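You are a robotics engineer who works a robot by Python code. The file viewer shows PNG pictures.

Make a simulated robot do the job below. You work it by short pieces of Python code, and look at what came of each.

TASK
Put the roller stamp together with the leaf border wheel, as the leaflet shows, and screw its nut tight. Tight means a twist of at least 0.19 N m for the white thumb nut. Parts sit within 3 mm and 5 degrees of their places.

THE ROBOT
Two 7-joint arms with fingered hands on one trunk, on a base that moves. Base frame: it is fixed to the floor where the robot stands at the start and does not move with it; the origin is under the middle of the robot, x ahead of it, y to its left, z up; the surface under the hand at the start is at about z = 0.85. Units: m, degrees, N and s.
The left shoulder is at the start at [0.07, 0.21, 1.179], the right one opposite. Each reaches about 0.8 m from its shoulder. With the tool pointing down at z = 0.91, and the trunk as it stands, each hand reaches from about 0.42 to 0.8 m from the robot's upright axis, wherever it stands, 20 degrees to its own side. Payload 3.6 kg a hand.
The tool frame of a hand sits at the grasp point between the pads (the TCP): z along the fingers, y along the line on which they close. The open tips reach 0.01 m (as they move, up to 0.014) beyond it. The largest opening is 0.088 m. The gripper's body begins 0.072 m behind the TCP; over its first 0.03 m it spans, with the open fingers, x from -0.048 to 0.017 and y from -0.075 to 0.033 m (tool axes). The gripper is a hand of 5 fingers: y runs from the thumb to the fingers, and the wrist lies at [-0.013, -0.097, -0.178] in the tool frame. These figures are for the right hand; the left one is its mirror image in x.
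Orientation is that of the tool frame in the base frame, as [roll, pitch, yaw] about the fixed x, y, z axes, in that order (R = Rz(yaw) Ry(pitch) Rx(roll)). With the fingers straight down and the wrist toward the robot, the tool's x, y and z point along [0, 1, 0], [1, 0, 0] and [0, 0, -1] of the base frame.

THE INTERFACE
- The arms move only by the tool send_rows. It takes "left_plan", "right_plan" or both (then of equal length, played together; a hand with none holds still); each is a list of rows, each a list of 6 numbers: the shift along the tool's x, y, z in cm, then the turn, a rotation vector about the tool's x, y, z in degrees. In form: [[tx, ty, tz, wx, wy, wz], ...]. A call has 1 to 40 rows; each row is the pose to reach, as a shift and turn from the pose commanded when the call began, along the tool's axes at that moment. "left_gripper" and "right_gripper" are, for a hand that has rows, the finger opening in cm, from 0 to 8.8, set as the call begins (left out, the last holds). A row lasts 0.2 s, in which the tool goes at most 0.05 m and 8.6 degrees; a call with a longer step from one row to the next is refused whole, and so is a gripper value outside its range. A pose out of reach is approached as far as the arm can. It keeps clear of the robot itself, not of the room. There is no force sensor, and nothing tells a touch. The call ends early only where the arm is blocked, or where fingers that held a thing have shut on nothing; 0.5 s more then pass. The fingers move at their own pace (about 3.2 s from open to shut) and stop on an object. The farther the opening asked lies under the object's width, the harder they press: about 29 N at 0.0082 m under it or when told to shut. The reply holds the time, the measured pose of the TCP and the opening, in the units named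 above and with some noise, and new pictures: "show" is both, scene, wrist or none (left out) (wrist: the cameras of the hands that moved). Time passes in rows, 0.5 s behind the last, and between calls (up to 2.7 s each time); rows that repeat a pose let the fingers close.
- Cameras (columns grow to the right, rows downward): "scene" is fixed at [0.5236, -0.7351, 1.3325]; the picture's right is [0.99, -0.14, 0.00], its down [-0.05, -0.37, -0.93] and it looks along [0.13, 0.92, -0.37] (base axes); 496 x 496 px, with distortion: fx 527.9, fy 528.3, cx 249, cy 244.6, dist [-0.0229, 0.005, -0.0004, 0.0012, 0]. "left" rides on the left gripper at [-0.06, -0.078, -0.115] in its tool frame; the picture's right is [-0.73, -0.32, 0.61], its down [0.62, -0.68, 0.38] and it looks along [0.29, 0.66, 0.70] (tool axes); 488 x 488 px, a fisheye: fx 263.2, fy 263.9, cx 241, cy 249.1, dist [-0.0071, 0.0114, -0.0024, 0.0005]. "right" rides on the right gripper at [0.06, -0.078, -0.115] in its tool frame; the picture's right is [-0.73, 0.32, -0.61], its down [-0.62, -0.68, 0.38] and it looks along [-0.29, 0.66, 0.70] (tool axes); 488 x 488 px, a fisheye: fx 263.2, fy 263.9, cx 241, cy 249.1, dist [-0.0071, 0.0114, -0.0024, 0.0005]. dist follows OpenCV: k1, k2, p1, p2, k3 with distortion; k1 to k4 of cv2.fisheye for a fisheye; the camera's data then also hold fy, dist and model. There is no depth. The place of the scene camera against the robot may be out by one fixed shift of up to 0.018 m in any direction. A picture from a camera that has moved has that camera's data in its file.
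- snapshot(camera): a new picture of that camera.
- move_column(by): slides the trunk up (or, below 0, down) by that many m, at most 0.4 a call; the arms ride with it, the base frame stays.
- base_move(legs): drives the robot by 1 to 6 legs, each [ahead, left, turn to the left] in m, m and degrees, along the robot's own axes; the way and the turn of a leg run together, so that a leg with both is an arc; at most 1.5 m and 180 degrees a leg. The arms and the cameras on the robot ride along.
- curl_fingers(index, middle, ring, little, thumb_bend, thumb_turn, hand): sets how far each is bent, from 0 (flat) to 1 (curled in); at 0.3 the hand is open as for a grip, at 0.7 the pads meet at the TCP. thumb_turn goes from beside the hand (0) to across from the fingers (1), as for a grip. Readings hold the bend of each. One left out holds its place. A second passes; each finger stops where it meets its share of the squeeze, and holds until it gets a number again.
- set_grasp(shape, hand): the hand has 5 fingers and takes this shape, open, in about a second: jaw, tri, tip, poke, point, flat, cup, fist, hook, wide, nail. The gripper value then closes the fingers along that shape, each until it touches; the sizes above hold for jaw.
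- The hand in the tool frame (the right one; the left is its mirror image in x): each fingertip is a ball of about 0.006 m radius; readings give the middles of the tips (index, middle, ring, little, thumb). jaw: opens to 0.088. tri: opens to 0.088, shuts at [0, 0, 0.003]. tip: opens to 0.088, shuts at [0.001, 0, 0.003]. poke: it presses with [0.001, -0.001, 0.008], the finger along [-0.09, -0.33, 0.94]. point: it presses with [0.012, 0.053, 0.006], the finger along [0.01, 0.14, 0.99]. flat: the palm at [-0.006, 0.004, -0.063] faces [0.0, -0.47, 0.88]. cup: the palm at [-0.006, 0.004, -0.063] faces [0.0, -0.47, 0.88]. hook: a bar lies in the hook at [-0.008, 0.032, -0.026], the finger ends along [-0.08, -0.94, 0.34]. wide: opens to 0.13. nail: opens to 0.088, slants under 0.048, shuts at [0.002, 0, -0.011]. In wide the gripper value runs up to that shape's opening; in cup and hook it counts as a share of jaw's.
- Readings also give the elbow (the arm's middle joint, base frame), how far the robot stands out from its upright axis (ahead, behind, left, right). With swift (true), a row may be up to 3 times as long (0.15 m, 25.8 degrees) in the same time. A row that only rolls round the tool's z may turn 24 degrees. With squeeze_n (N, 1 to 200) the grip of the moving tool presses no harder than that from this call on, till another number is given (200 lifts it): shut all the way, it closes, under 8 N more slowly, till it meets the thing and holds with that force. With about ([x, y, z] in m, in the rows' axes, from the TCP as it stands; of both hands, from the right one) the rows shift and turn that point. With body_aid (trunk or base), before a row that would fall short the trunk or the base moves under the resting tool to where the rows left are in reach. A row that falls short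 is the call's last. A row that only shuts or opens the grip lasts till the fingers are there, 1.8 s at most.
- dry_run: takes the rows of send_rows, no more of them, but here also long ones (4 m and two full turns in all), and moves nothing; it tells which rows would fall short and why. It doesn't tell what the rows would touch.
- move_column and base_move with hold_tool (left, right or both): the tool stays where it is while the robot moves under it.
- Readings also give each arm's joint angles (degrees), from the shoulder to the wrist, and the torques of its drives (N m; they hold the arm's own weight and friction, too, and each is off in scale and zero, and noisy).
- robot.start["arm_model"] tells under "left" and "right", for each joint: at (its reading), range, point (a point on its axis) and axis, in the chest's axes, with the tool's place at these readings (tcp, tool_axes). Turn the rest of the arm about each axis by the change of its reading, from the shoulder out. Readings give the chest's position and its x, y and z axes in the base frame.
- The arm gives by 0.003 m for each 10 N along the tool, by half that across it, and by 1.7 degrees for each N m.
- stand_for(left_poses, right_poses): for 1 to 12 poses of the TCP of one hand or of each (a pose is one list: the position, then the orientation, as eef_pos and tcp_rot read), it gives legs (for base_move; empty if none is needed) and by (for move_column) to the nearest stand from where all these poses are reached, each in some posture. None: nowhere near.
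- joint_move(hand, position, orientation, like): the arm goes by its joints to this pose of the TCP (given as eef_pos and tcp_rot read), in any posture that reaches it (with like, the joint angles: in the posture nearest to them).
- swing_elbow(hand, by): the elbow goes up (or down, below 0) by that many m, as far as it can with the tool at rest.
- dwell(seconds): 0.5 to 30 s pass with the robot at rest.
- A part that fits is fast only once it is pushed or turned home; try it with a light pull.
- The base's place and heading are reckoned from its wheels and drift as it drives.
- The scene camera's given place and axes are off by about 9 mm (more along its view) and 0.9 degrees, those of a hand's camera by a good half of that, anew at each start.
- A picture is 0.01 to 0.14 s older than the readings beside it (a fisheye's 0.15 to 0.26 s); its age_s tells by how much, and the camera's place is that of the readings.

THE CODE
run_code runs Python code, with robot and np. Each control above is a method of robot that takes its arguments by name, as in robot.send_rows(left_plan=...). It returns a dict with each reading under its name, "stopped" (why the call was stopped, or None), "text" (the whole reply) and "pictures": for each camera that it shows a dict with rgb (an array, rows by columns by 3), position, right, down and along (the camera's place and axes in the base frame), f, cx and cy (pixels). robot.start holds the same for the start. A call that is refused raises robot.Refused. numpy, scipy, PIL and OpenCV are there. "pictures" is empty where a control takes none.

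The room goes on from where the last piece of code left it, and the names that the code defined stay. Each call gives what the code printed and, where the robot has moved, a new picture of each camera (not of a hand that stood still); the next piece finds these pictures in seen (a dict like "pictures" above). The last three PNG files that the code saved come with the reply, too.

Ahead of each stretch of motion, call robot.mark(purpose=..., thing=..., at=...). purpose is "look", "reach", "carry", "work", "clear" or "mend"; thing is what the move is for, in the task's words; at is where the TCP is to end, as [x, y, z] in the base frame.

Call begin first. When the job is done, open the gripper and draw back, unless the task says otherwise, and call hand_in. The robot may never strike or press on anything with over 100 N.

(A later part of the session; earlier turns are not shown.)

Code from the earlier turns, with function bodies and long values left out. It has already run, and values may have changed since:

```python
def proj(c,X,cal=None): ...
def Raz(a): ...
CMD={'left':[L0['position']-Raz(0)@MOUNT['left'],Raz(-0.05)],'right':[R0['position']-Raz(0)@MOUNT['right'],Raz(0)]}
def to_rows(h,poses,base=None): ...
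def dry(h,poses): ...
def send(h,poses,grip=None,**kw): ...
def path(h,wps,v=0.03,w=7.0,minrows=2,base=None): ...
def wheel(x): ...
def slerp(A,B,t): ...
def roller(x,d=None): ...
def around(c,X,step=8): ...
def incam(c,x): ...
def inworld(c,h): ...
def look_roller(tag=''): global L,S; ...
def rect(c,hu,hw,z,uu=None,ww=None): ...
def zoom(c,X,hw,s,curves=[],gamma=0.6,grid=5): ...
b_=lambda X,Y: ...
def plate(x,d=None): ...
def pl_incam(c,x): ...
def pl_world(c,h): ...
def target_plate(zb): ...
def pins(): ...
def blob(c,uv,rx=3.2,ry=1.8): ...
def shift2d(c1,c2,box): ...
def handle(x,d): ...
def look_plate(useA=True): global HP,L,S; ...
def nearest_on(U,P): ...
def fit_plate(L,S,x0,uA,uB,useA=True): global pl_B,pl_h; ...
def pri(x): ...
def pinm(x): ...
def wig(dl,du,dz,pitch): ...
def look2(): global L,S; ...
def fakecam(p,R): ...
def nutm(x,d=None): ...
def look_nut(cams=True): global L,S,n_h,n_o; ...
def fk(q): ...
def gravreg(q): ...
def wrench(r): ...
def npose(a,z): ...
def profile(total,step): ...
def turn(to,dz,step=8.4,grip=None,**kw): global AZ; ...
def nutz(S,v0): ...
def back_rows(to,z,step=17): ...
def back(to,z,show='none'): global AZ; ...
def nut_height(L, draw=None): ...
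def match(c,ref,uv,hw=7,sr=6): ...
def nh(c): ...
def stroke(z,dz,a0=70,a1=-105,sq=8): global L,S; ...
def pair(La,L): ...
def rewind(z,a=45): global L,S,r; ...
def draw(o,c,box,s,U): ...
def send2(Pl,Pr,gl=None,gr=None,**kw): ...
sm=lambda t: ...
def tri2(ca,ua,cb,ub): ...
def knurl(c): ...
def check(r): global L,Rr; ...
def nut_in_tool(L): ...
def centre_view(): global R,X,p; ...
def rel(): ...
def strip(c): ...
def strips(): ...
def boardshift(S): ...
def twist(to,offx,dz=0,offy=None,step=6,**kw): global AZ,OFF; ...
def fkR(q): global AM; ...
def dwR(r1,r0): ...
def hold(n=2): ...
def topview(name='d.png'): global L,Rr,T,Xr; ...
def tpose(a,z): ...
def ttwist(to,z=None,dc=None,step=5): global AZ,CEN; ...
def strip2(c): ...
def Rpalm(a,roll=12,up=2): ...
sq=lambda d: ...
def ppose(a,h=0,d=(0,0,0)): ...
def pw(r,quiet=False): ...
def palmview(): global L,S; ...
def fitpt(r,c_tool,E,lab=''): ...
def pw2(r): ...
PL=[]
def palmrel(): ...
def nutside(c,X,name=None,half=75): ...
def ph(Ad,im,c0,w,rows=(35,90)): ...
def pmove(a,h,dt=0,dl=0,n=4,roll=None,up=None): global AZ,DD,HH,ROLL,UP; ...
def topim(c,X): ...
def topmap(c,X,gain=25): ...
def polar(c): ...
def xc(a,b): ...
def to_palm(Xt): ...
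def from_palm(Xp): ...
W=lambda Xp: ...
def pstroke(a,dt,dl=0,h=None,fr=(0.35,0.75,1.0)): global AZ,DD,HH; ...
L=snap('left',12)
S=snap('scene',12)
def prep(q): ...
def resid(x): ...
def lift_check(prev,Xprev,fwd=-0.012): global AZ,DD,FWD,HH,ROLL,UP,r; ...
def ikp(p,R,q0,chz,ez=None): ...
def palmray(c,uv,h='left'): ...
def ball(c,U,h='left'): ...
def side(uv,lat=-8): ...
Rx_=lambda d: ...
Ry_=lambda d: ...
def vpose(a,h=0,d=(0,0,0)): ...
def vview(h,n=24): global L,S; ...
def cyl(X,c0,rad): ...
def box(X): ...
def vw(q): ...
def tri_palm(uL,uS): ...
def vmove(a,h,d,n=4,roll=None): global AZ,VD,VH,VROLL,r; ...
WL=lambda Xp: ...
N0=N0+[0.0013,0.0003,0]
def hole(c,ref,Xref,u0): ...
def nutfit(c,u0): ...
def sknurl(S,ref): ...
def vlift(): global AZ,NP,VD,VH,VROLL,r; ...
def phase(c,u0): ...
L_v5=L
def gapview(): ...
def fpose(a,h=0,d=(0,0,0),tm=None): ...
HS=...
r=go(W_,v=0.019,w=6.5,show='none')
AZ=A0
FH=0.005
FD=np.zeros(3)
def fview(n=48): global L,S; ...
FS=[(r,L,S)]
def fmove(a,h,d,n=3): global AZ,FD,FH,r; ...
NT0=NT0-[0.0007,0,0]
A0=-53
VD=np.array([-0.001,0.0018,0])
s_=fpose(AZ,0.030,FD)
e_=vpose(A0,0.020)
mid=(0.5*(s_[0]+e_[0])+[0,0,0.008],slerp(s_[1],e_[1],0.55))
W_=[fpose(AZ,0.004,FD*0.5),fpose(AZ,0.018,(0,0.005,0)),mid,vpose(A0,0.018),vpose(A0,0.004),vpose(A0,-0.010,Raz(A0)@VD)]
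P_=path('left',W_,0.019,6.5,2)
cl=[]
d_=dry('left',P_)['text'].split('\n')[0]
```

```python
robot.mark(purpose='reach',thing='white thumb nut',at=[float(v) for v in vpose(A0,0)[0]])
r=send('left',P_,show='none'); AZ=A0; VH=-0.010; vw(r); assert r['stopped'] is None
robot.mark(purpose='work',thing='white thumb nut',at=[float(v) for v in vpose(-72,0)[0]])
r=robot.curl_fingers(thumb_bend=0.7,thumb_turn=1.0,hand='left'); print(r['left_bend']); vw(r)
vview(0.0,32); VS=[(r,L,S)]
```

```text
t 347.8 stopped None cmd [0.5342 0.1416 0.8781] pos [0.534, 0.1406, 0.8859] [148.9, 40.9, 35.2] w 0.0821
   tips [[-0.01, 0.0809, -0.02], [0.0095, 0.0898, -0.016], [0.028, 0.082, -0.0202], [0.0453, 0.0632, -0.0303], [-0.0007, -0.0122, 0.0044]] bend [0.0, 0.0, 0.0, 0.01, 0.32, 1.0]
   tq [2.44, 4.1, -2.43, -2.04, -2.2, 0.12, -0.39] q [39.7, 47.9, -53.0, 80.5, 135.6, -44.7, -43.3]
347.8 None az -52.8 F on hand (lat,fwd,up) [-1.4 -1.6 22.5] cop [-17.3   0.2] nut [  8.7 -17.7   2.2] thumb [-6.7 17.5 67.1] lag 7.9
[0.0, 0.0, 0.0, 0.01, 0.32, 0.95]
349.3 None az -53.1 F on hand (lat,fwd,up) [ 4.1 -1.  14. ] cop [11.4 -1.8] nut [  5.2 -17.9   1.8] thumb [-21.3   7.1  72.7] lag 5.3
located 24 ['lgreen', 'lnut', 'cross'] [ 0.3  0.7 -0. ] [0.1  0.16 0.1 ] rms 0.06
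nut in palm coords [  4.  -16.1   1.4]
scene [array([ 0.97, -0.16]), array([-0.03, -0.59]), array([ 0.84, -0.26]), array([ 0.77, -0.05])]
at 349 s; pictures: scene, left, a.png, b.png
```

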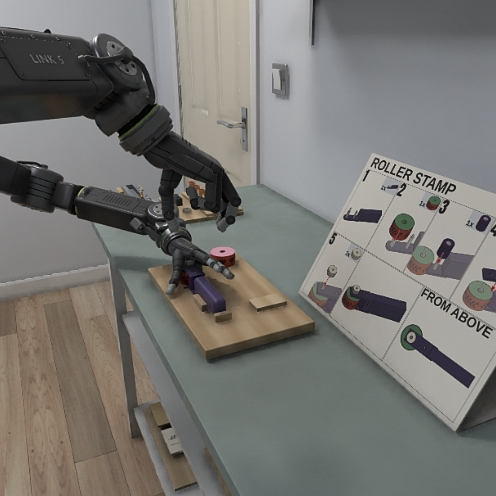

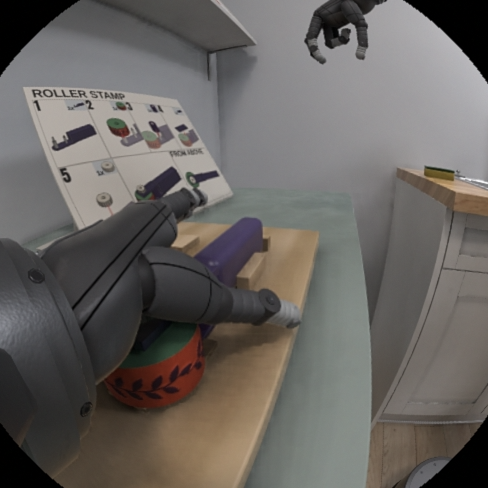

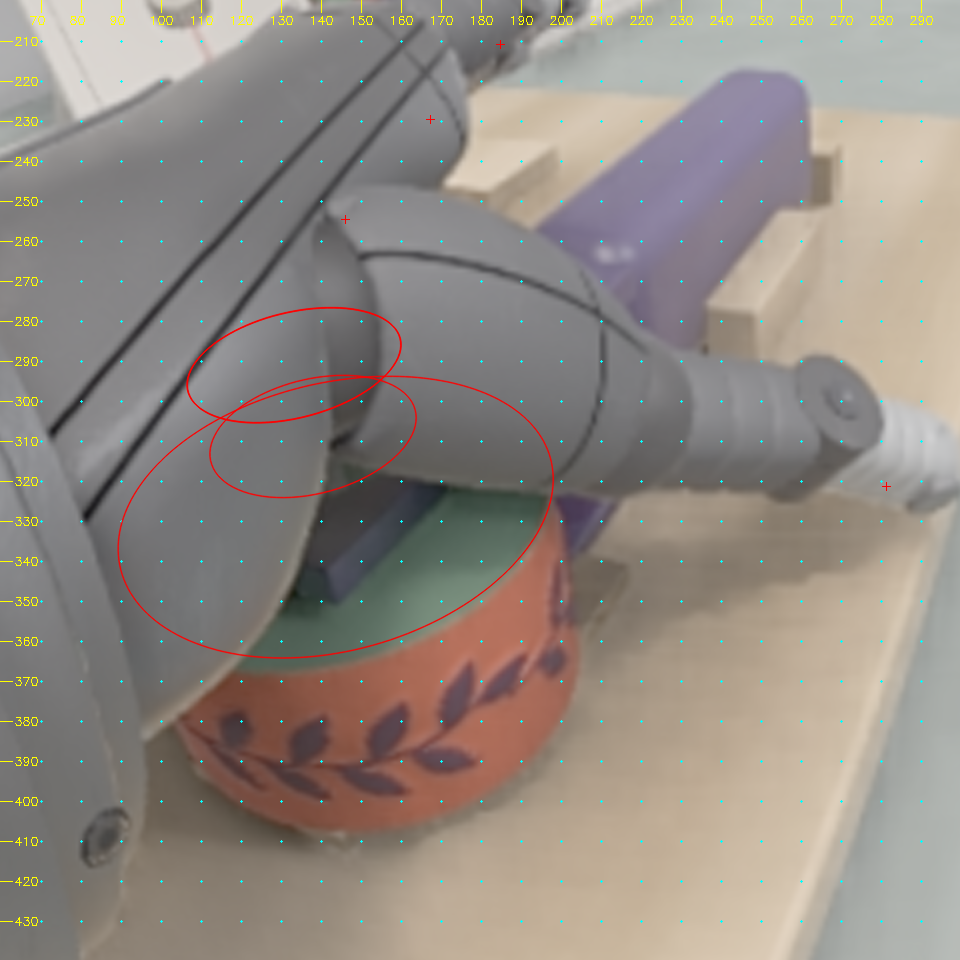

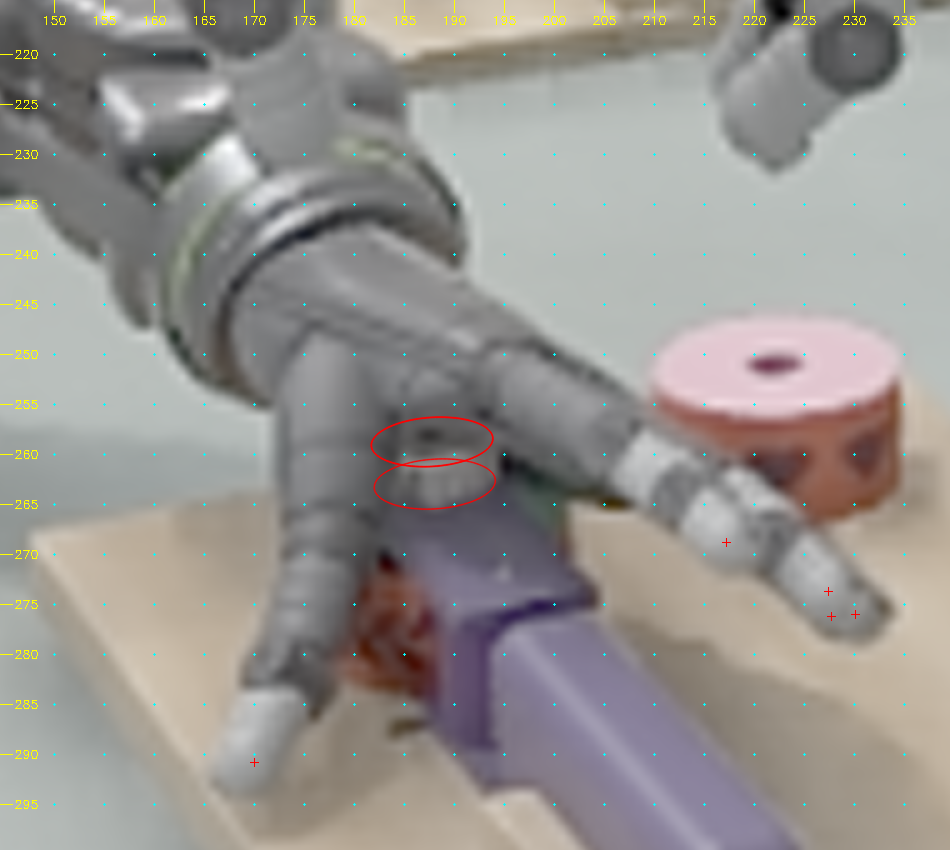

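```python
for i in range(2):
    r=robot.dwell(seconds=0.6); vw(r); print(r['left_bend'])
vview(0.0,32); VS=[(r,L,S)]
```

```text
349.9 None az -53.0 F on hand (lat,fwd,up) [ 3.3 -1.2 14.8] cop [5.1 3.4] nut [  5.4 -18.3   1.8] thumb [-21.1   1.7  75.5] lag 5.5
[0.0, 0.0, 0.0, 0.01, 0.32, 0.96]
350.5 None az -53.0 F on hand (lat,fwd,up) [ 3.1 -0.3 14.8] cop [ 1.1 -0.6] nut [  5.3 -18.4   1.7] thumb [-20.9  -3.3  77.5] lag 5.4
[0.0, 0.0, 0.0, 0.01, 0.32, 0.95]
located 24 ['lgreen', 'lnut', 'cross'] [0.1 0.6 0.1] [0.05 0.13 0.05] rms 0.09
nut in palm coords [  4.5 -16.7   1.3]
scene [array([ 0.82, -0.1 ]), array([-0.34, -0.75]), array([ 0.83, -0.24]), array([ 0.77, -0.05])]
at 351 s; pictures: scene, left, a.png, b.png
```

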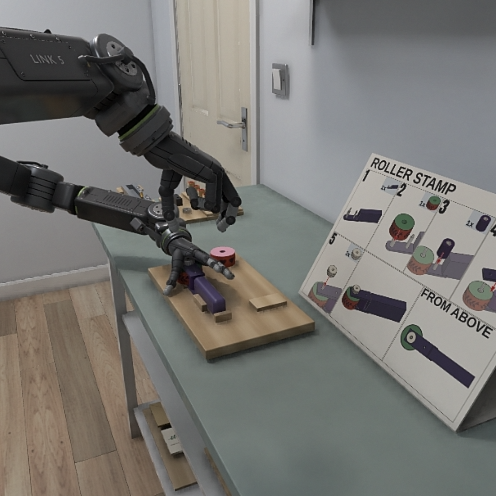

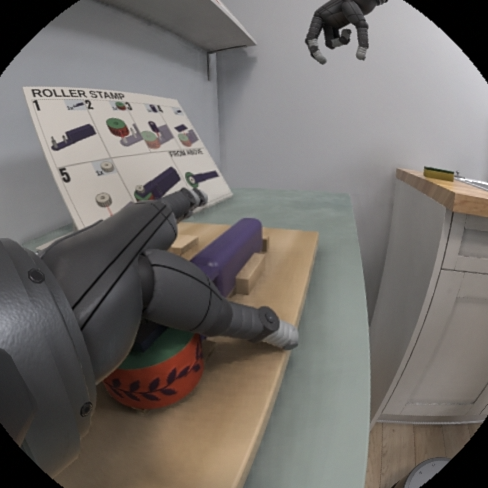

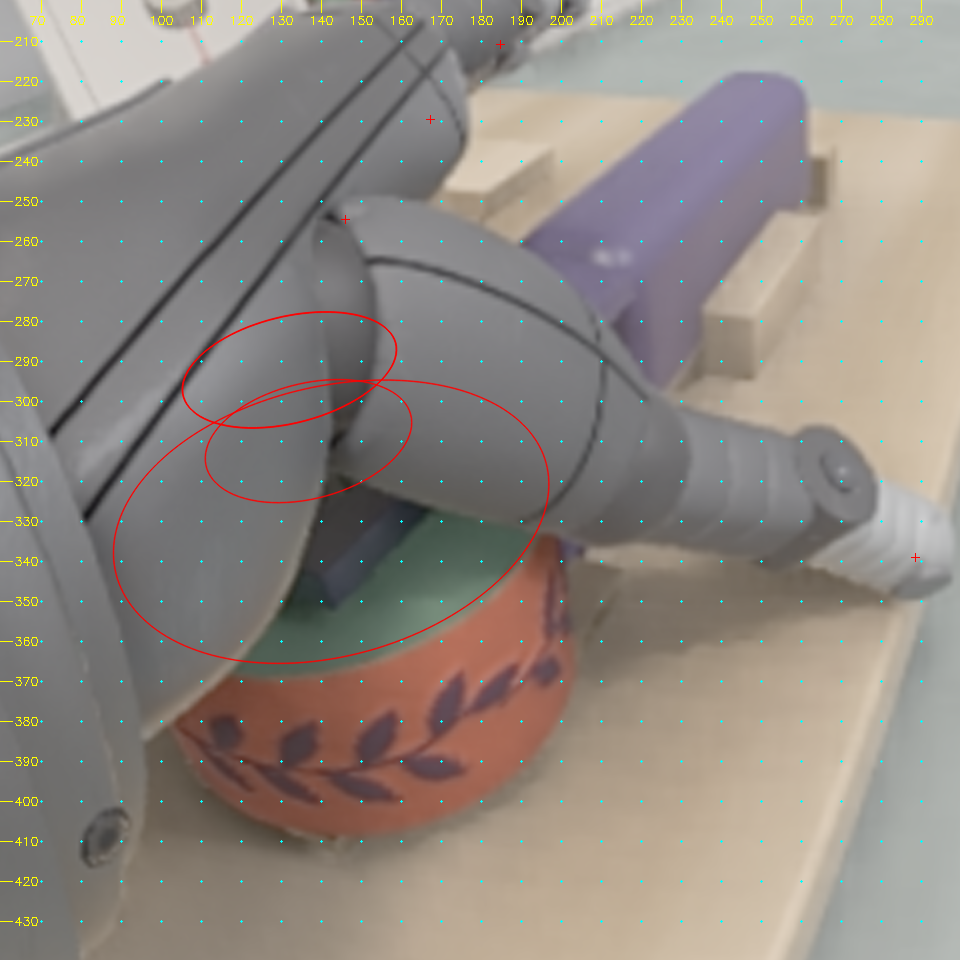

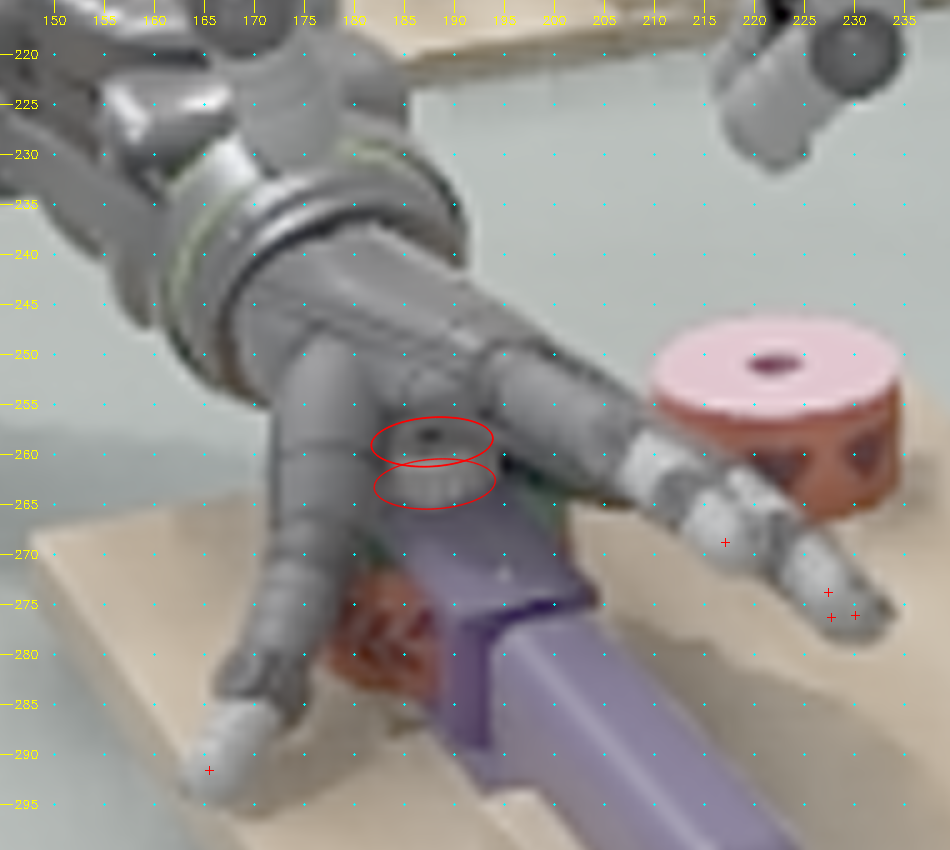

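```python
robot.mark(purpose='mend',thing='white thumb nut',at=[float(v) for v in vpose(AZ,0.012)[0]])
vmove(AZ,0.012,[-0.001,0.0012,0],n=3)
r=robot.curl_fingers(thumb_bend=0.8,thumb_turn=1.0,hand='left'); print(r['left_bend']); vw(r)
if to_palm(r['left_fingertips'][4])[1]>18:
    r=robot.curl_fingers(thumb_bend=0.66,thumb_turn=1.0,hand='left'); print(r['left_bend']); vw(r)
vview(0.012,32)
```

```text
351.7 None az -52.7 F on hand (lat,fwd,up) [-0.3 -0.6 -0.4] cop [20.1  7.7] nut [ 15.5 -17.1  13.1] thumb [-17.3 -12.9  81. ] lag 1.3
[0.0, 0.0, 0.0, 0.01, 0.32, 0.97] [147.7, 41.7, 34.5]
[0.0, 0.0, 0.0, 0.0, 0.79, 0.86]
353.1 None az -53.0 F on hand (lat,fwd,up) [-0.1  0.   0.1] cop [ 8.3 -1.6] nut [ 15.3 -17.4  13.1] thumb [-7.5 28.1 56. ] lag 1.2
[0.0, 0.0, 0.0, 0.01, 0.68, 1.0]
354.4 None az -53.0 F on hand (lat,fwd,up) [-0.1 -0.2  0. ] cop [ 3.9 -5.9] nut [ 15.2 -17.4  13. ] thumb [-6.8 17.5 64.9] lag 1.3
located 23 ['junc', 'lgreen', 'cross'] [-0.5  0.5 -0.5] [-0.03  0.15 -0.  ] rms 0.11
nut in palm coords [ 15.8 -16.4  12. ]
scene [array([ 1.05, -0.09]), array([-1.75, -4.87]), array([ 0.81, -0.23]), array([ 0.77, -0.05])]
at 354 s; pictures: scene, left, a.png, b.png
```

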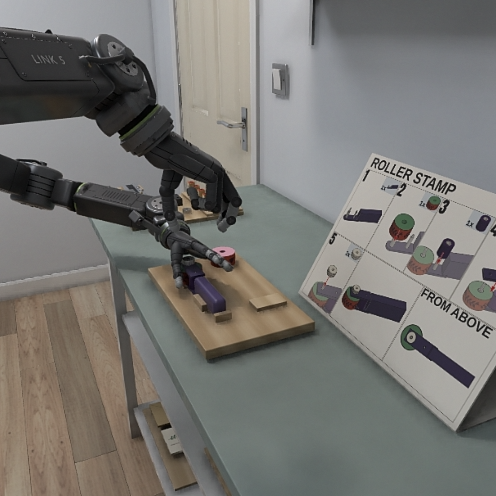

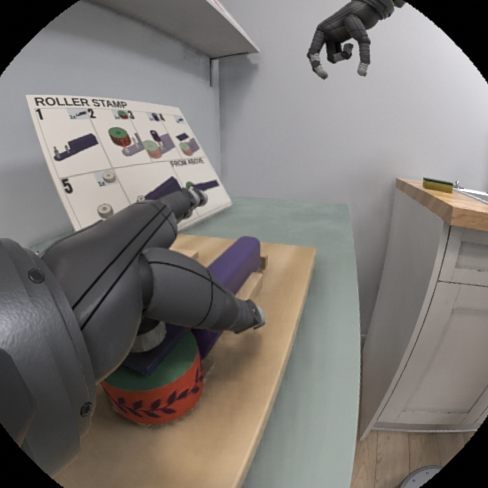

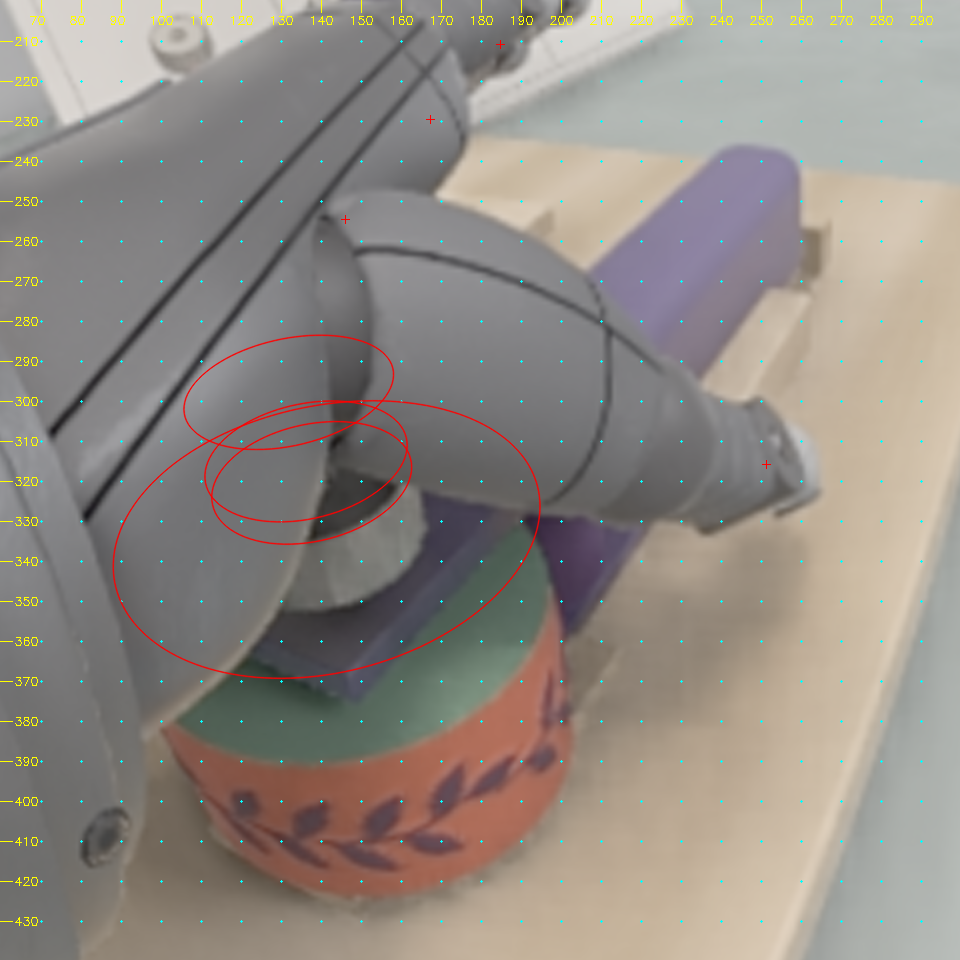

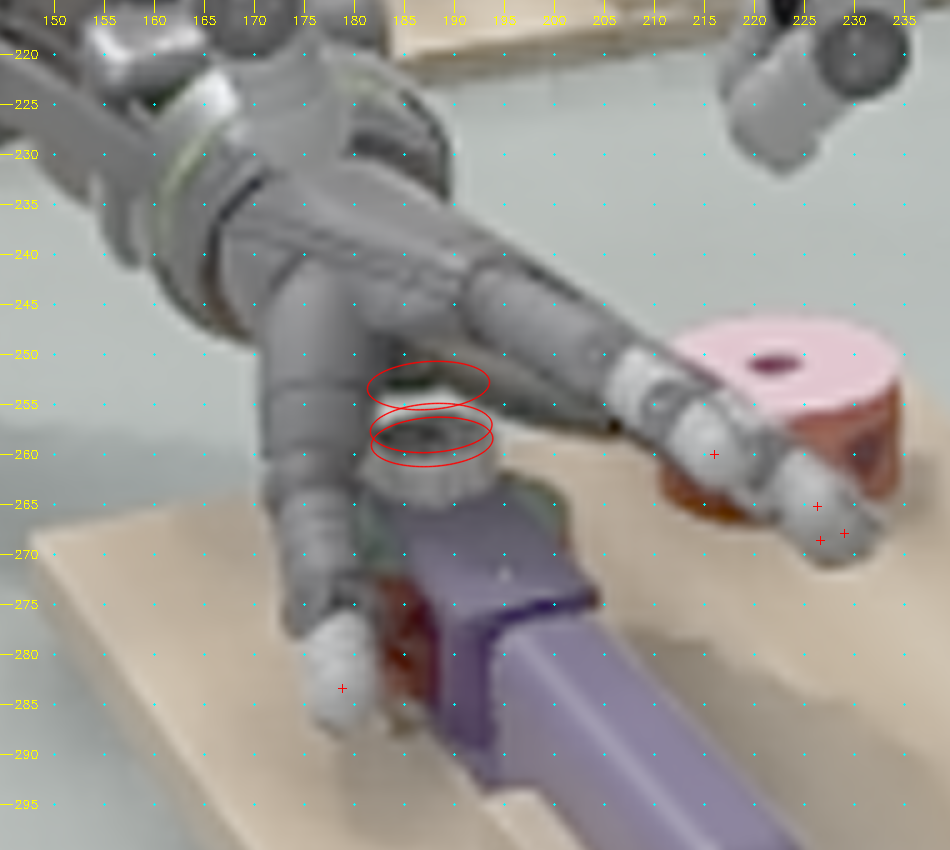

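```python
robot.mark(purpose='work',thing='white thumb nut',at=[float(v) for v in vpose(-72,0)[0]])
P_=[]
for h in (0.007,0.001,-0.004,-0.009,-0.014,-0.019,-0.0225):
    f=np.clip((-0.002-h)/0.0205,0,1); VROLL=42+3*f; VD=np.array([-0.0005-0.004*f,0.003+0.0025*f,0]); P_.append(vpose(AZ,h,Raz(AZ)@VD))
r=send('left',P_,show='none'); VH=-0.0225; PL.append(r); F=vw(r); assert r['stopped'] is None
vview(0.0,48); VS=[(r,L,S)]; gapview()
```

```text
t 356.4 stopped None cmd [0.5323 0.1357 0.868 ] pos [0.5354, 0.1392, 0.8824] [150.7, 42.1, 35.7] w 0.0887
   tips [[-0.01, 0.0809, -0.02], [0.0095, 0.0898, -0.016], [0.028, 0.082, -0.0202], [0.0453, 0.0631, -0.0297], [-0.006, -0.021, 0.002]] bend [0.0, 0.0, 0.0, 0.01, 0.0, 1.0]
   tq [-7.91, 2.65, -10.58, -4.63, -3.65, -0.82, -0.32] q [41.2, 47.1, -54.8, 78.6, 135.6, -45.8, -42.1]
356.4 None az -53.5 F on hand (lat,fwd,up) [ 4.5  1.1 42.5] cop [-3. -8.] nut [  5.4 -20.9   0.6] thumb [-12.    8.6  69.1] lag 15.1
located 24 ['lgreen', 'lnut', 'cross'] [-0.6  2.9 -0.7] [-0.51  0.07  0.04] rms 0.06
nut in palm coords [  5.4 -18.2   0.2]
scene [array([ 1.29, -0.16]), array([0.84, 1.38]), array([ 0.78, -0.28]), array([ 0.7 , -0.08])]
356.4 (array([-0., -0.]), np.float64(7.5), np.float64(1.4), array([-0.4, -0.2,  0.4, -0.4,  0.2, -1.3, -0.6, -0.6,  0.5,  1.2,  0.4]))
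at 356 s; pictures: scene, left, a.png, b.png, c.png
```

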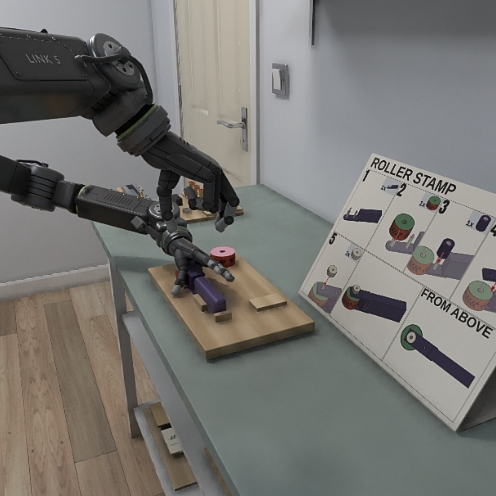

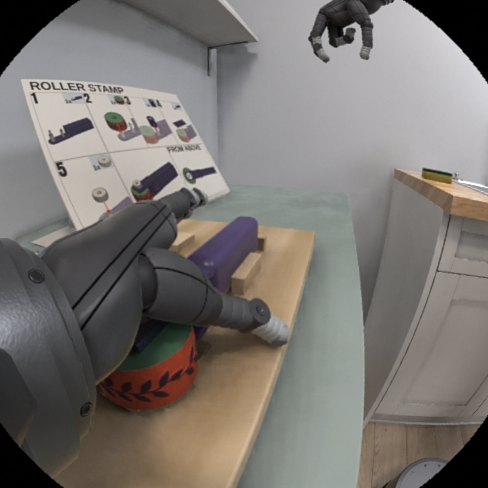

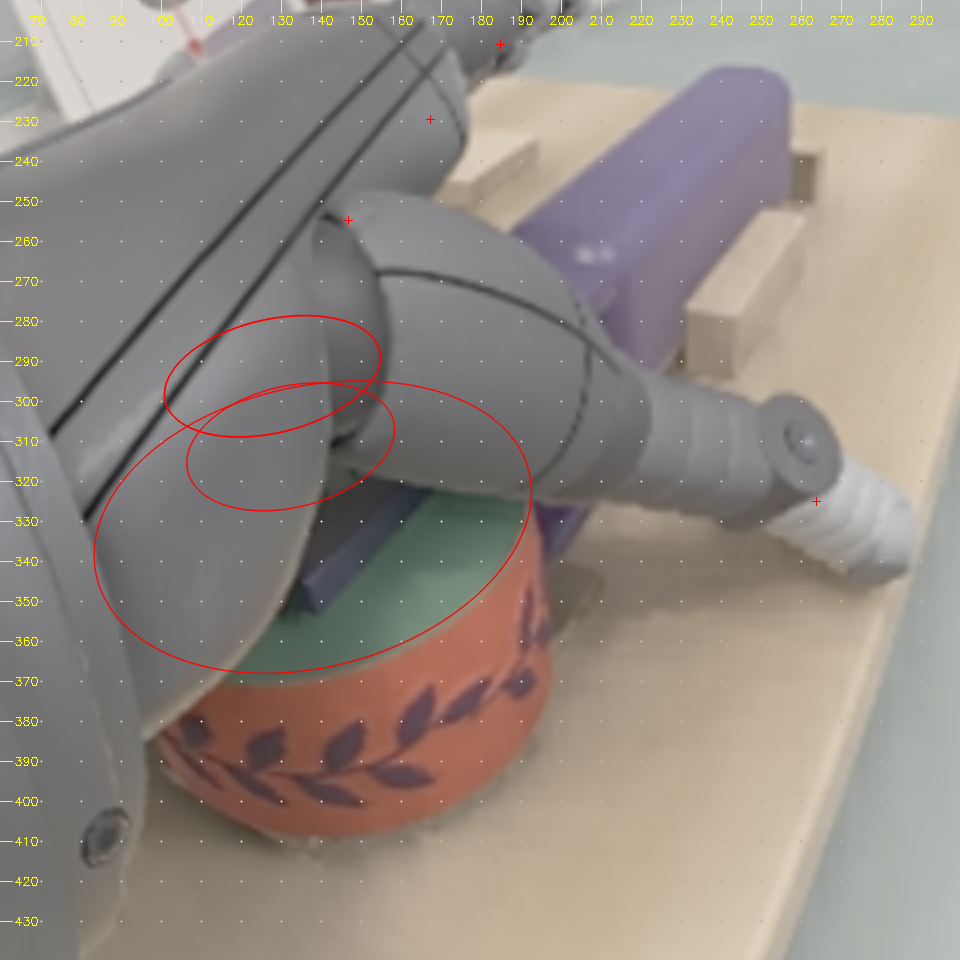

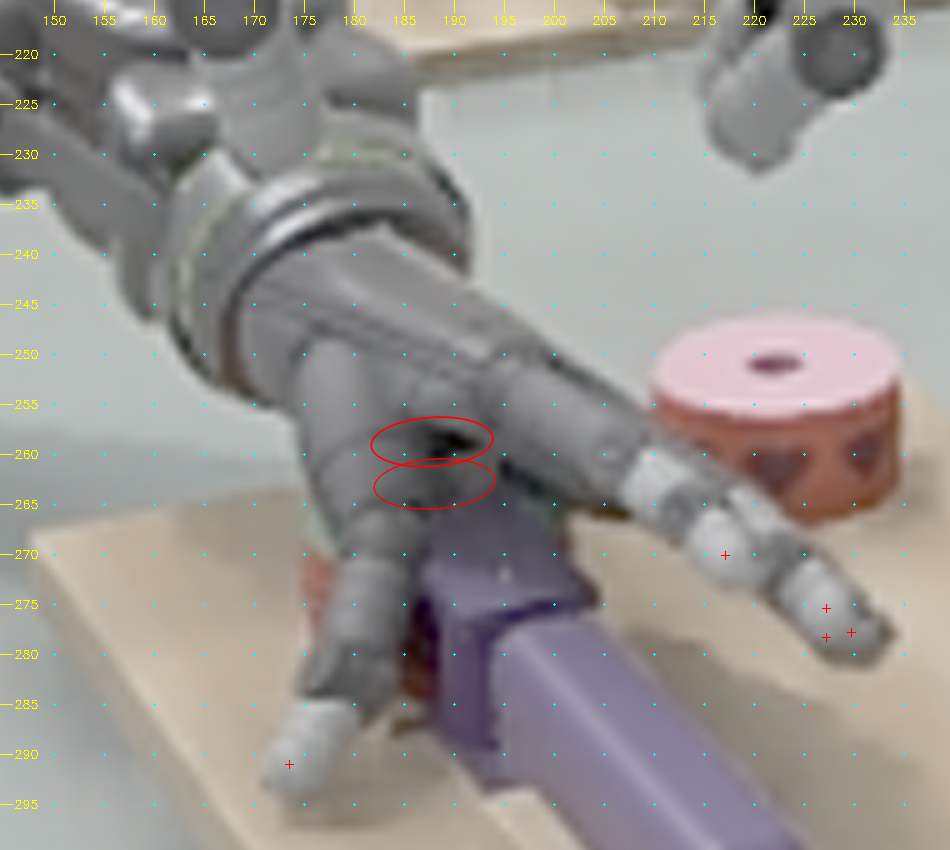

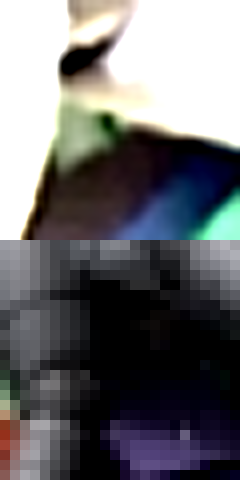

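```python
import inspect
robot.mark(purpose='work',thing='white thumb nut',at=[float(v) for v in vpose(-72,-0.0245)[0]])
F=vmove(-62,-0.0245,[-0.0065,0.007,0],n=4,roll=46.5)
print(F,np.linalg.norm(F[:3]))
```

```text
357.7 None az -61.3 F on hand (lat,fwd,up) [ 9.1 -1.1 44.4] cop [-5.7 -2.9] nut [  6.3 -22.3  -1.2] thumb [-10.4   9.5  68.7] lag 16.2
[0.0, 0.0, 0.0, 0.01, 0.0, 1.0] [150.9, 43.0, 28.0]
[ 9.0857 -1.1051 44.4151] 45.34838724573984
at 358 s; pictures: scene, left
```

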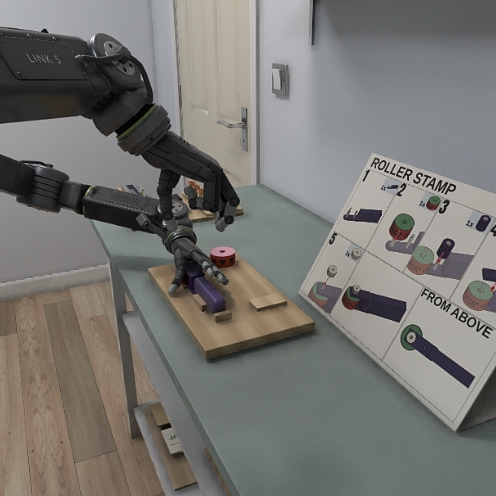

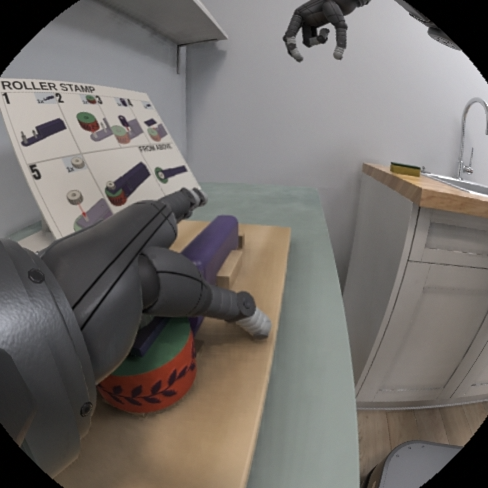

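```python
F=vmove(-72,-0.0255,[-0.0075,0.007,0],n=4)
print(F,np.linalg.norm(F[:3]))
vview(0,32); VS.append((r,L,S)); gapview()
```

```text
359.1 None az -70.6 F on hand (lat,fwd,up) [11.9 -1.  46.3] cop [-8.3 -6. ] nut [  7.5 -22.2  -0.4] thumb [-9.7 10.4 68. ] lag 18.3
[0.0, 0.0, 0.0, 0.01, 0.0, 1.0] [151.5, 42.7, 19.1]
[11.9202 -0.9946 46.3164] 47.83604924798796
located 20 ['junc', 'lgreen', 'lnut', 'cross'] [0.1 0.5 0.1] [0.02 0.2  0.09] rms 0.7
nut in palm coords [  6.4 -20.3  -0.2]
scene [array([0.71, 0.09]), array([ 0.53, -0.66]), array([ 0.72, -0.23]), array([ 0.72, -0.07])]
356.4 (array([-0., -0.]), np.float64(7.5), np.float64(1.4), array([-0.4, -0.2,  0.4, -0.4,  0.2, -1.3, -0.6, -0.6,  0.5,  1.2,  0.4]))
359.1 (array([-0.7 ,  0.19]), np.float64(2.1), np.float64(6.2), array([-0.1, -0.1, -1.6, -0.4, -1.3,  1.3, -0.3,  3.4, -7.8,  5.2,  3.9]))
at 359 s; pictures: scene, left, a.png, b.png, c.png
```

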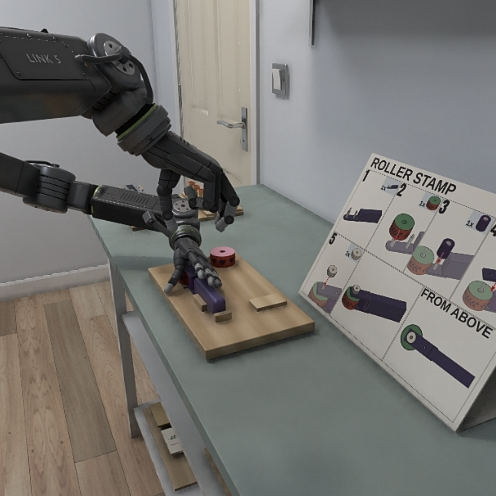

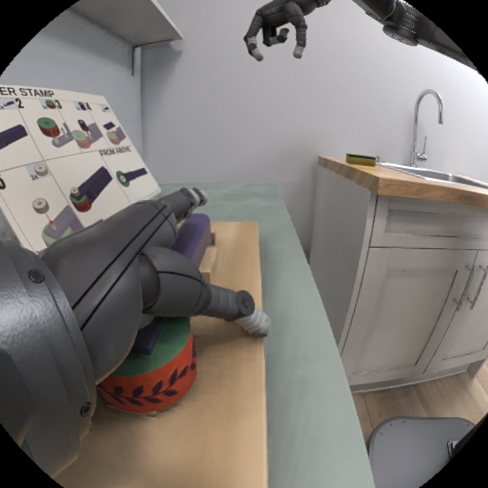

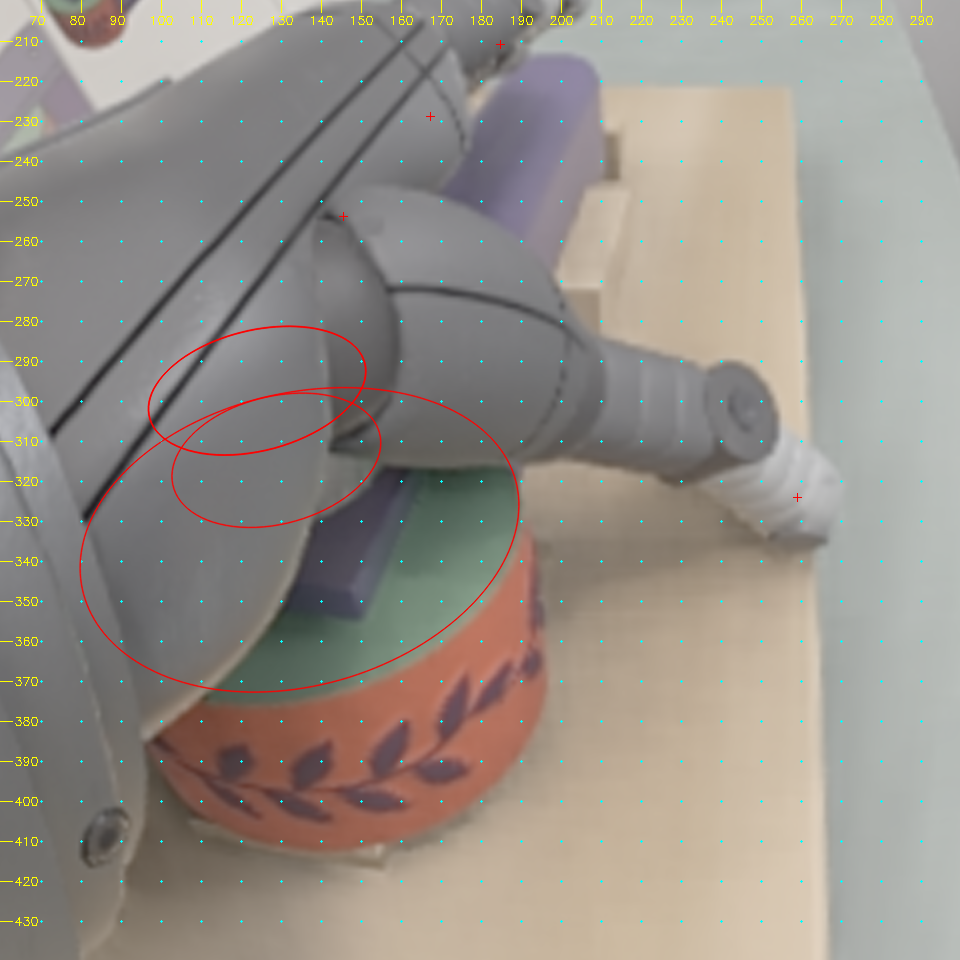

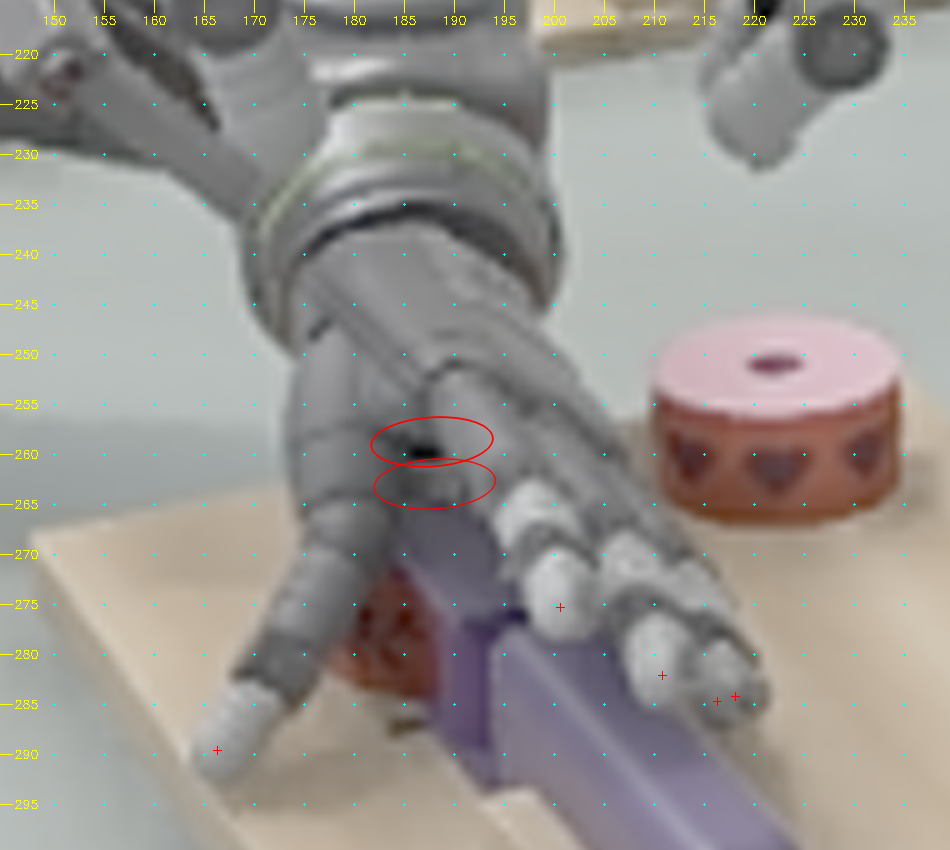

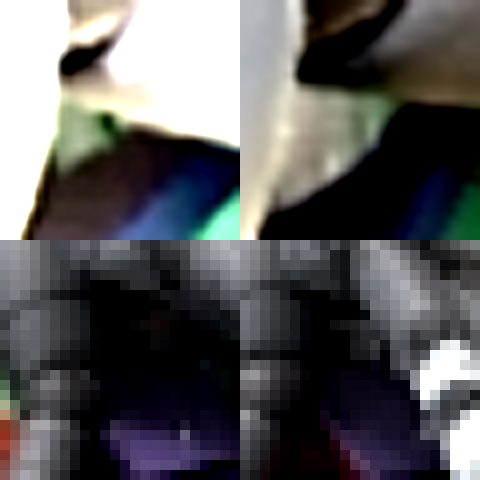

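```python
vlift()
vview(0.026,48)
print(phase(L,proj(L,N0)[0]))
print('before',phase(L_v5,proj(L_v5,N0)[0]))
L_v6=L
```

```text
34, 0.9105],
       [0.5412, 0.2033, 0.9105],
       [0.5414, 0.2032, 0.9105],
       [0.5416, 0.2032, 0.9105],
       [0.5418, 0.2032, 0.9105],
       [0.5421, 0.2032, 0.9105],
       [0.5423, 0.2032, 0.9105],
       [0.5425, 0.2032, 0.9105],
       [0.5427, 0.2033, 0.9105],
       [0.5429, 0.2034, 0.9105],
       [0.5431, 0.2034, 0.9105],
       [0.5434, 0.2035, 0.9105],
       [0.5435, 0.2036, 0.9105],
       [0.5437, 0.2037, 0.9105],
       [0.5439, 0.2039, 0.9105],
       [0.5441, 0.204 , 0.9105],
       [0.5442, 0.2042, 0.9105],
       [0.5444, 0.2043, 0.9105],
       [0.5445, 0.2045, 0.9105],
       [0.5447, 0.2047, 0.9105],
       [0.5448, 0.2049, 0.9105],
       [0.5449, 0.2051, 0.9105],
       [0.545 , 0.2053, 0.9105],
       [0.545 , 0.2055, 0.9105],
       [0.5451, 0.2057, 0.9105],
       [0.5451, 0.2059, 0.9105],
       [0.5451, 0.2062, 0.9105],
       [0.5451, 0.2064, 0.9105]]), 'hull': array([[0.554 , 0.2064, 0.9197],
       [0.554 , 0.2072, 0.9197],
       [0.5539, 0.2081, 0.9197],
       [0.5538, 0.2089, 0.9197],
       [0.5536, 0.2097, 0.9197],
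       [0.5533, 0.2105, 0.9197],
       [0.553 , 0.2113, 0.9197],
       [0.5526, 0.2121, 0.9197],
       [0.5522, 0.2128, 0.9197],
       [0.5517, 0.2135, 0.9197],
       [0.5512, 0.2142, 0.9197],
       [0.5507, 0.2148, 0.9197],
       [0.55  , 0.2154, 0.9197],
       [0.5494, 0.2159, 0.9197],
       [0.5487, 0.2164, 0.9197],
       [0.548 , 0.2169, 0.9197],
       [0.5473, 0.2173, 0.9197],
       [0.5465, 0.2176, 0.9197],
       [0.5457, 0.2179, 0.9197],
       [0.5449, 0.2181, 0.9197],
       [0.544 , 0.2183, 0.9197],
       [0.5432, 0.2184, 0.9197],
       [0.5424, 0.2185, 0.9197],
       [0.5415, 0.2185, 0.9197],
       [0.5407, 0.2184, 0.9197],
       [0.5398, 0.2183, 0.9197],
       [0.539 , 0.2181, 0.9197],
       [0.5382, 0.2179, 0.9197],
       [0.5374, 0.2176, 0.9197],
       [0.5366, 0.2173, 0.9197],
       [0.5359, 0.2169, 0.9197],
       [0.5352, 0.2164, 0.9197],
       [0.5345, 0.2159, 0.9197],
       [0.5339, 0.2154, 0.9197],
       [0.5332, 0.2148, 0.9197],
       [0.5327, 0.2142, 0.9197],
       [0.5322, 0.2135, 0.9197],
       [0.5317, 0.2128, 0.9197],
       [0.5313, 0.2121, 0.9197],
       [0.5309, 0.2113, 0.9197],
       [0.5306, 0.2105, 0.9197],
       [0.5303, 0.2097, 0.9197],
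       [0.5301, 0.2089, 0.9197],
       [0.53  , 0.2081, 0.9197],
       [0.5299, 0.2072, 0.9197],
       [0.5298, 0.2064, 0.9197],
       [0.5299, 0.2056, 0.9197],
       [0.53  , 0.2047, 0.9197],
       [0.5301, 0.2039, 0.9197],
       [0.5303, 0.2031, 0.9197],
       [0.5306, 0.2023, 0.9197],
       [0.5309, 0.2015, 0.9197],
       [0.5313, 0.2007, 0.9197],
       [0.5317, 0.2   , 0.9197],
       [0.5322, 0.1993, 0.9197],
       [0.5327, 0.1986, 0.9197],
       [0.5332, 0.198 , 0.9197],
       [0.5339, 0.1974, 0.9197],
       [0.5345, 0.1969, 0.9197],
       [0.5352, 0.1964, 0.9197],
       [0.5359, 0.1959, 0.9197],
       [0.5366, 0.1955, 0.9197],
       [0.5374, 0.1952, 0.9197],
       [0.5382, 0.1949, 0.9197],
       [0.539 , 0.1947, 0.9197],
       [0.5398, 0.1945, 0.9197],
       [0.5407, 0.1944, 0.9197],
       [0.5415, 0.1943, 0.9197],
       [0.5424, 0.1943, 0.9197],
       [0.5432, 0.1944, 0.9197],
       [0.544 , 0.1945, 0.9197],
       [0.5449, 0.1947, 0.9197],
       [0.5457, 0.1949, 0.9197],
       [0.5465, 0.1952, 0.9197],
       [0.5473, 0.1955, 0.9197],
       [0.548 , 0.1959, 0.9197],
       [0.5487, 0.1964, 0.9197],
       [0.5494, 0.1969, 0.9197],
       [0.55  , 0.1974, 0.9197],
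       [0.5507, 0.198 , 0.9197],
       [0.5512, 0.1986, 0.9197],
       [0.5517, 0.1993, 0.9197],
       [0.5522, 0.2   , 0.9197],
       [0.5526, 0.2007, 0.9197],
       [0.553 , 0.2015, 0.9197],
       [0.5533, 0.2023, 0.9197],
       [0.5536, 0.2031, 0.9197],
       [0.5538, 0.2039, 0.9197],
       [0.5539, 0.2047, 0.9197],
       [0.554 , 0.2056, 0.9197],
       [0.554 , 0.2064, 0.9197],
       [0.554 , 0.2064, 0.9105],
       [0.554 , 0.2072, 0.9105],
       [0.5539, 0.2081, 0.9105],
       [0.5538, 0.2089, 0.9105],
       [0.5536, 0.2097, 0.9105],
       [0.5533, 0.2105, 0.9105],
       [0.553 , 0.2113, 0.9105],
       [0.5526, 0.2121, 0.9105],
       [0.5522, 0.2128, 0.9105],
       [0.5517, 0.2135, 0.9105],
       [0.5512, 0.2142, 0.9105],
       [0.5507, 0.2148, 0.9105],
       [0.55  , 0.2154, 0.9105],
       [0.5494, 0.2159, 0.9105],
       [0.5487, 0.2164, 0.9105],
       [0.548 , 0.2169, 0.9105],
       [0.5473, 0.2173, 0.9105],
       [0.5465, 0.2176, 0.9105],
       [0.5457, 0.2179, 0.9105],
       [0.5449, 0.2181, 0.9105],
       [0.544 , 0.2183, 0.9105],
       [0.5432, 0.2184, 0.9105],
       [0.5424, 0.2185, 0.9105],
       [0.5415, 0.2185, 0.9105],
       [0.5407, 0.2184, 0.9105],
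       [0.5398, 0.2183, 0.9105],
       [0.539 , 0.2181, 0.9105],
       [0.5382, 0.2179, 0.9105],
       [0.5374, 0.2176, 0.9105],
       [0.5366, 0.2173, 0.9105],
       [0.5359, 0.2169, 0.9105],
       [0.5352, 0.2164, 0.9105],
       [0.5345, 0.2159, 0.9105],
       [0.5339, 0.2154, 0.9105],
       [0.5332, 0.2148, 0.9105],
       [0.5327, 0.2142, 0.9105],
       [0.5322, 0.2135, 0.9105],
       [0.5317, 0.2128, 0.9105],
       [0.5313, 0.2121, 0.9105],
       [0.5309, 0.2113, 0.9105],
       [0.5306, 0.2105, 0.9105],
       [0.5303, 0.2097, 0.9105],
       [0.5301, 0.2089, 0.9105],
       [0.53  , 0.2081, 0.9105],
       [0.5299, 0.2072, 0.9105],
       [0.5298, 0.2064, 0.9105],
       [0.5299, 0.2056, 0.9105],
       [0.53  , 0.2047, 0.9105],
       [0.5301, 0.2039, 0.9105],
       [0.5303, 0.2031, 0.9105],
       [0.5306, 0.2023, 0.9105],
       [0.5309, 0.2015, 0.9105],
       [0.5313, 0.2007, 0.9105],
       [0.5317, 0.2   , 0.9105],
       [0.5322, 0.1993, 0.9105],
       [0.5327, 0.1986, 0.9105],
       [0.5332, 0.198 , 0.9105],
       [0.5339, 0.1974, 0.9105],
       [0.5345, 0.1969, 0.9105],
       [0.5352, 0.1964, 0.9105],
       [0.5359, 0.1959, 0.9105],
       [0.5366, 0.1955, 0.9105],
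       [0.5374, 0.1952, 0.9105],
       [0.5382, 0.1949, 0.9105],
       [0.539 , 0.1947, 0.9105],
       [0.5398, 0.1945, 0.9105],
       [0.5407, 0.1944, 0.9105],
       [0.5415, 0.1943, 0.9105],
       [0.5424, 0.1943, 0.9105],
       [0.5432, 0.1944, 0.9105],
       [0.544 , 0.1945, 0.9105],
       [0.5449, 0.1947, 0.9105],
       [0.5457, 0.1949, 0.9105],
       [0.5465, 0.1952, 0.9105],
       [0.5473, 0.1955, 0.9105],
       [0.548 , 0.1959, 0.9105],
       [0.5487, 0.1964, 0.9105],
       [0.5494, 0.1969, 0.9105],
       [0.55  , 0.1974, 0.9105],
       [0.5507, 0.198 , 0.9105],
       [0.5512, 0.1986, 0.9105],
       [0.5517, 0.1993, 0.9105],
       [0.5522, 0.2   , 0.9105],
       [0.5526, 0.2007, 0.9105],
       [0.553 , 0.2015, 0.9105],
       [0.5533, 0.2023, 0.9105],
       [0.5536, 0.2031, 0.9105],
       [0.5538, 0.2039, 0.9105],
       [0.5539, 0.2047, 0.9105],
       [0.554 , 0.2056, 0.9105],
       [0.554 , 0.2064, 0.9105]]), 'b': array([0.5419, 0.2064, 0.9105])}, array([[[119, 119, 119],
        [118, 118, 118],
        [118, 118, 118],
        ...,
        [  0,   0,   0],
        [  0,   0,   0],
        [  0,   0,   0]],

       [[117, 117, 117],
        [117, 117, 117],
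        [116, 116, 116],
        ...,
        [  0,   0,   0],
        [  0,   0,   0],
        [  0,   0,   0]],

       [[115, 115, 115],
        [114, 114, 114],
        [114, 114, 114],
        ...,
        [  0,   0,   0],
        [  0,   0,   0],
        [  0,   0,   0]],

       ...,

       [[156, 156, 156],
        [154, 154, 154],
        [151, 151, 151],
        ...,
        [192, 192, 192],
        [199, 199, 199],
        [205, 205, 205]],

       [[159, 159, 159],
        [156, 156, 156],
        [152, 152, 152],
        ...,
        [180, 180, 180],
        [187, 187, 187],
        [193, 193, 193]],

       [[159, 159, 159],
        [155, 155, 155],
        [150, 150, 150],
        ...,
        [168, 168, 168],
        [174, 174, 174],
        [181, 181, 181]]], shape=(130, 1001, 3), dtype=uint8))
at 361 s; pictures: scene, left, a.png, b.png
```

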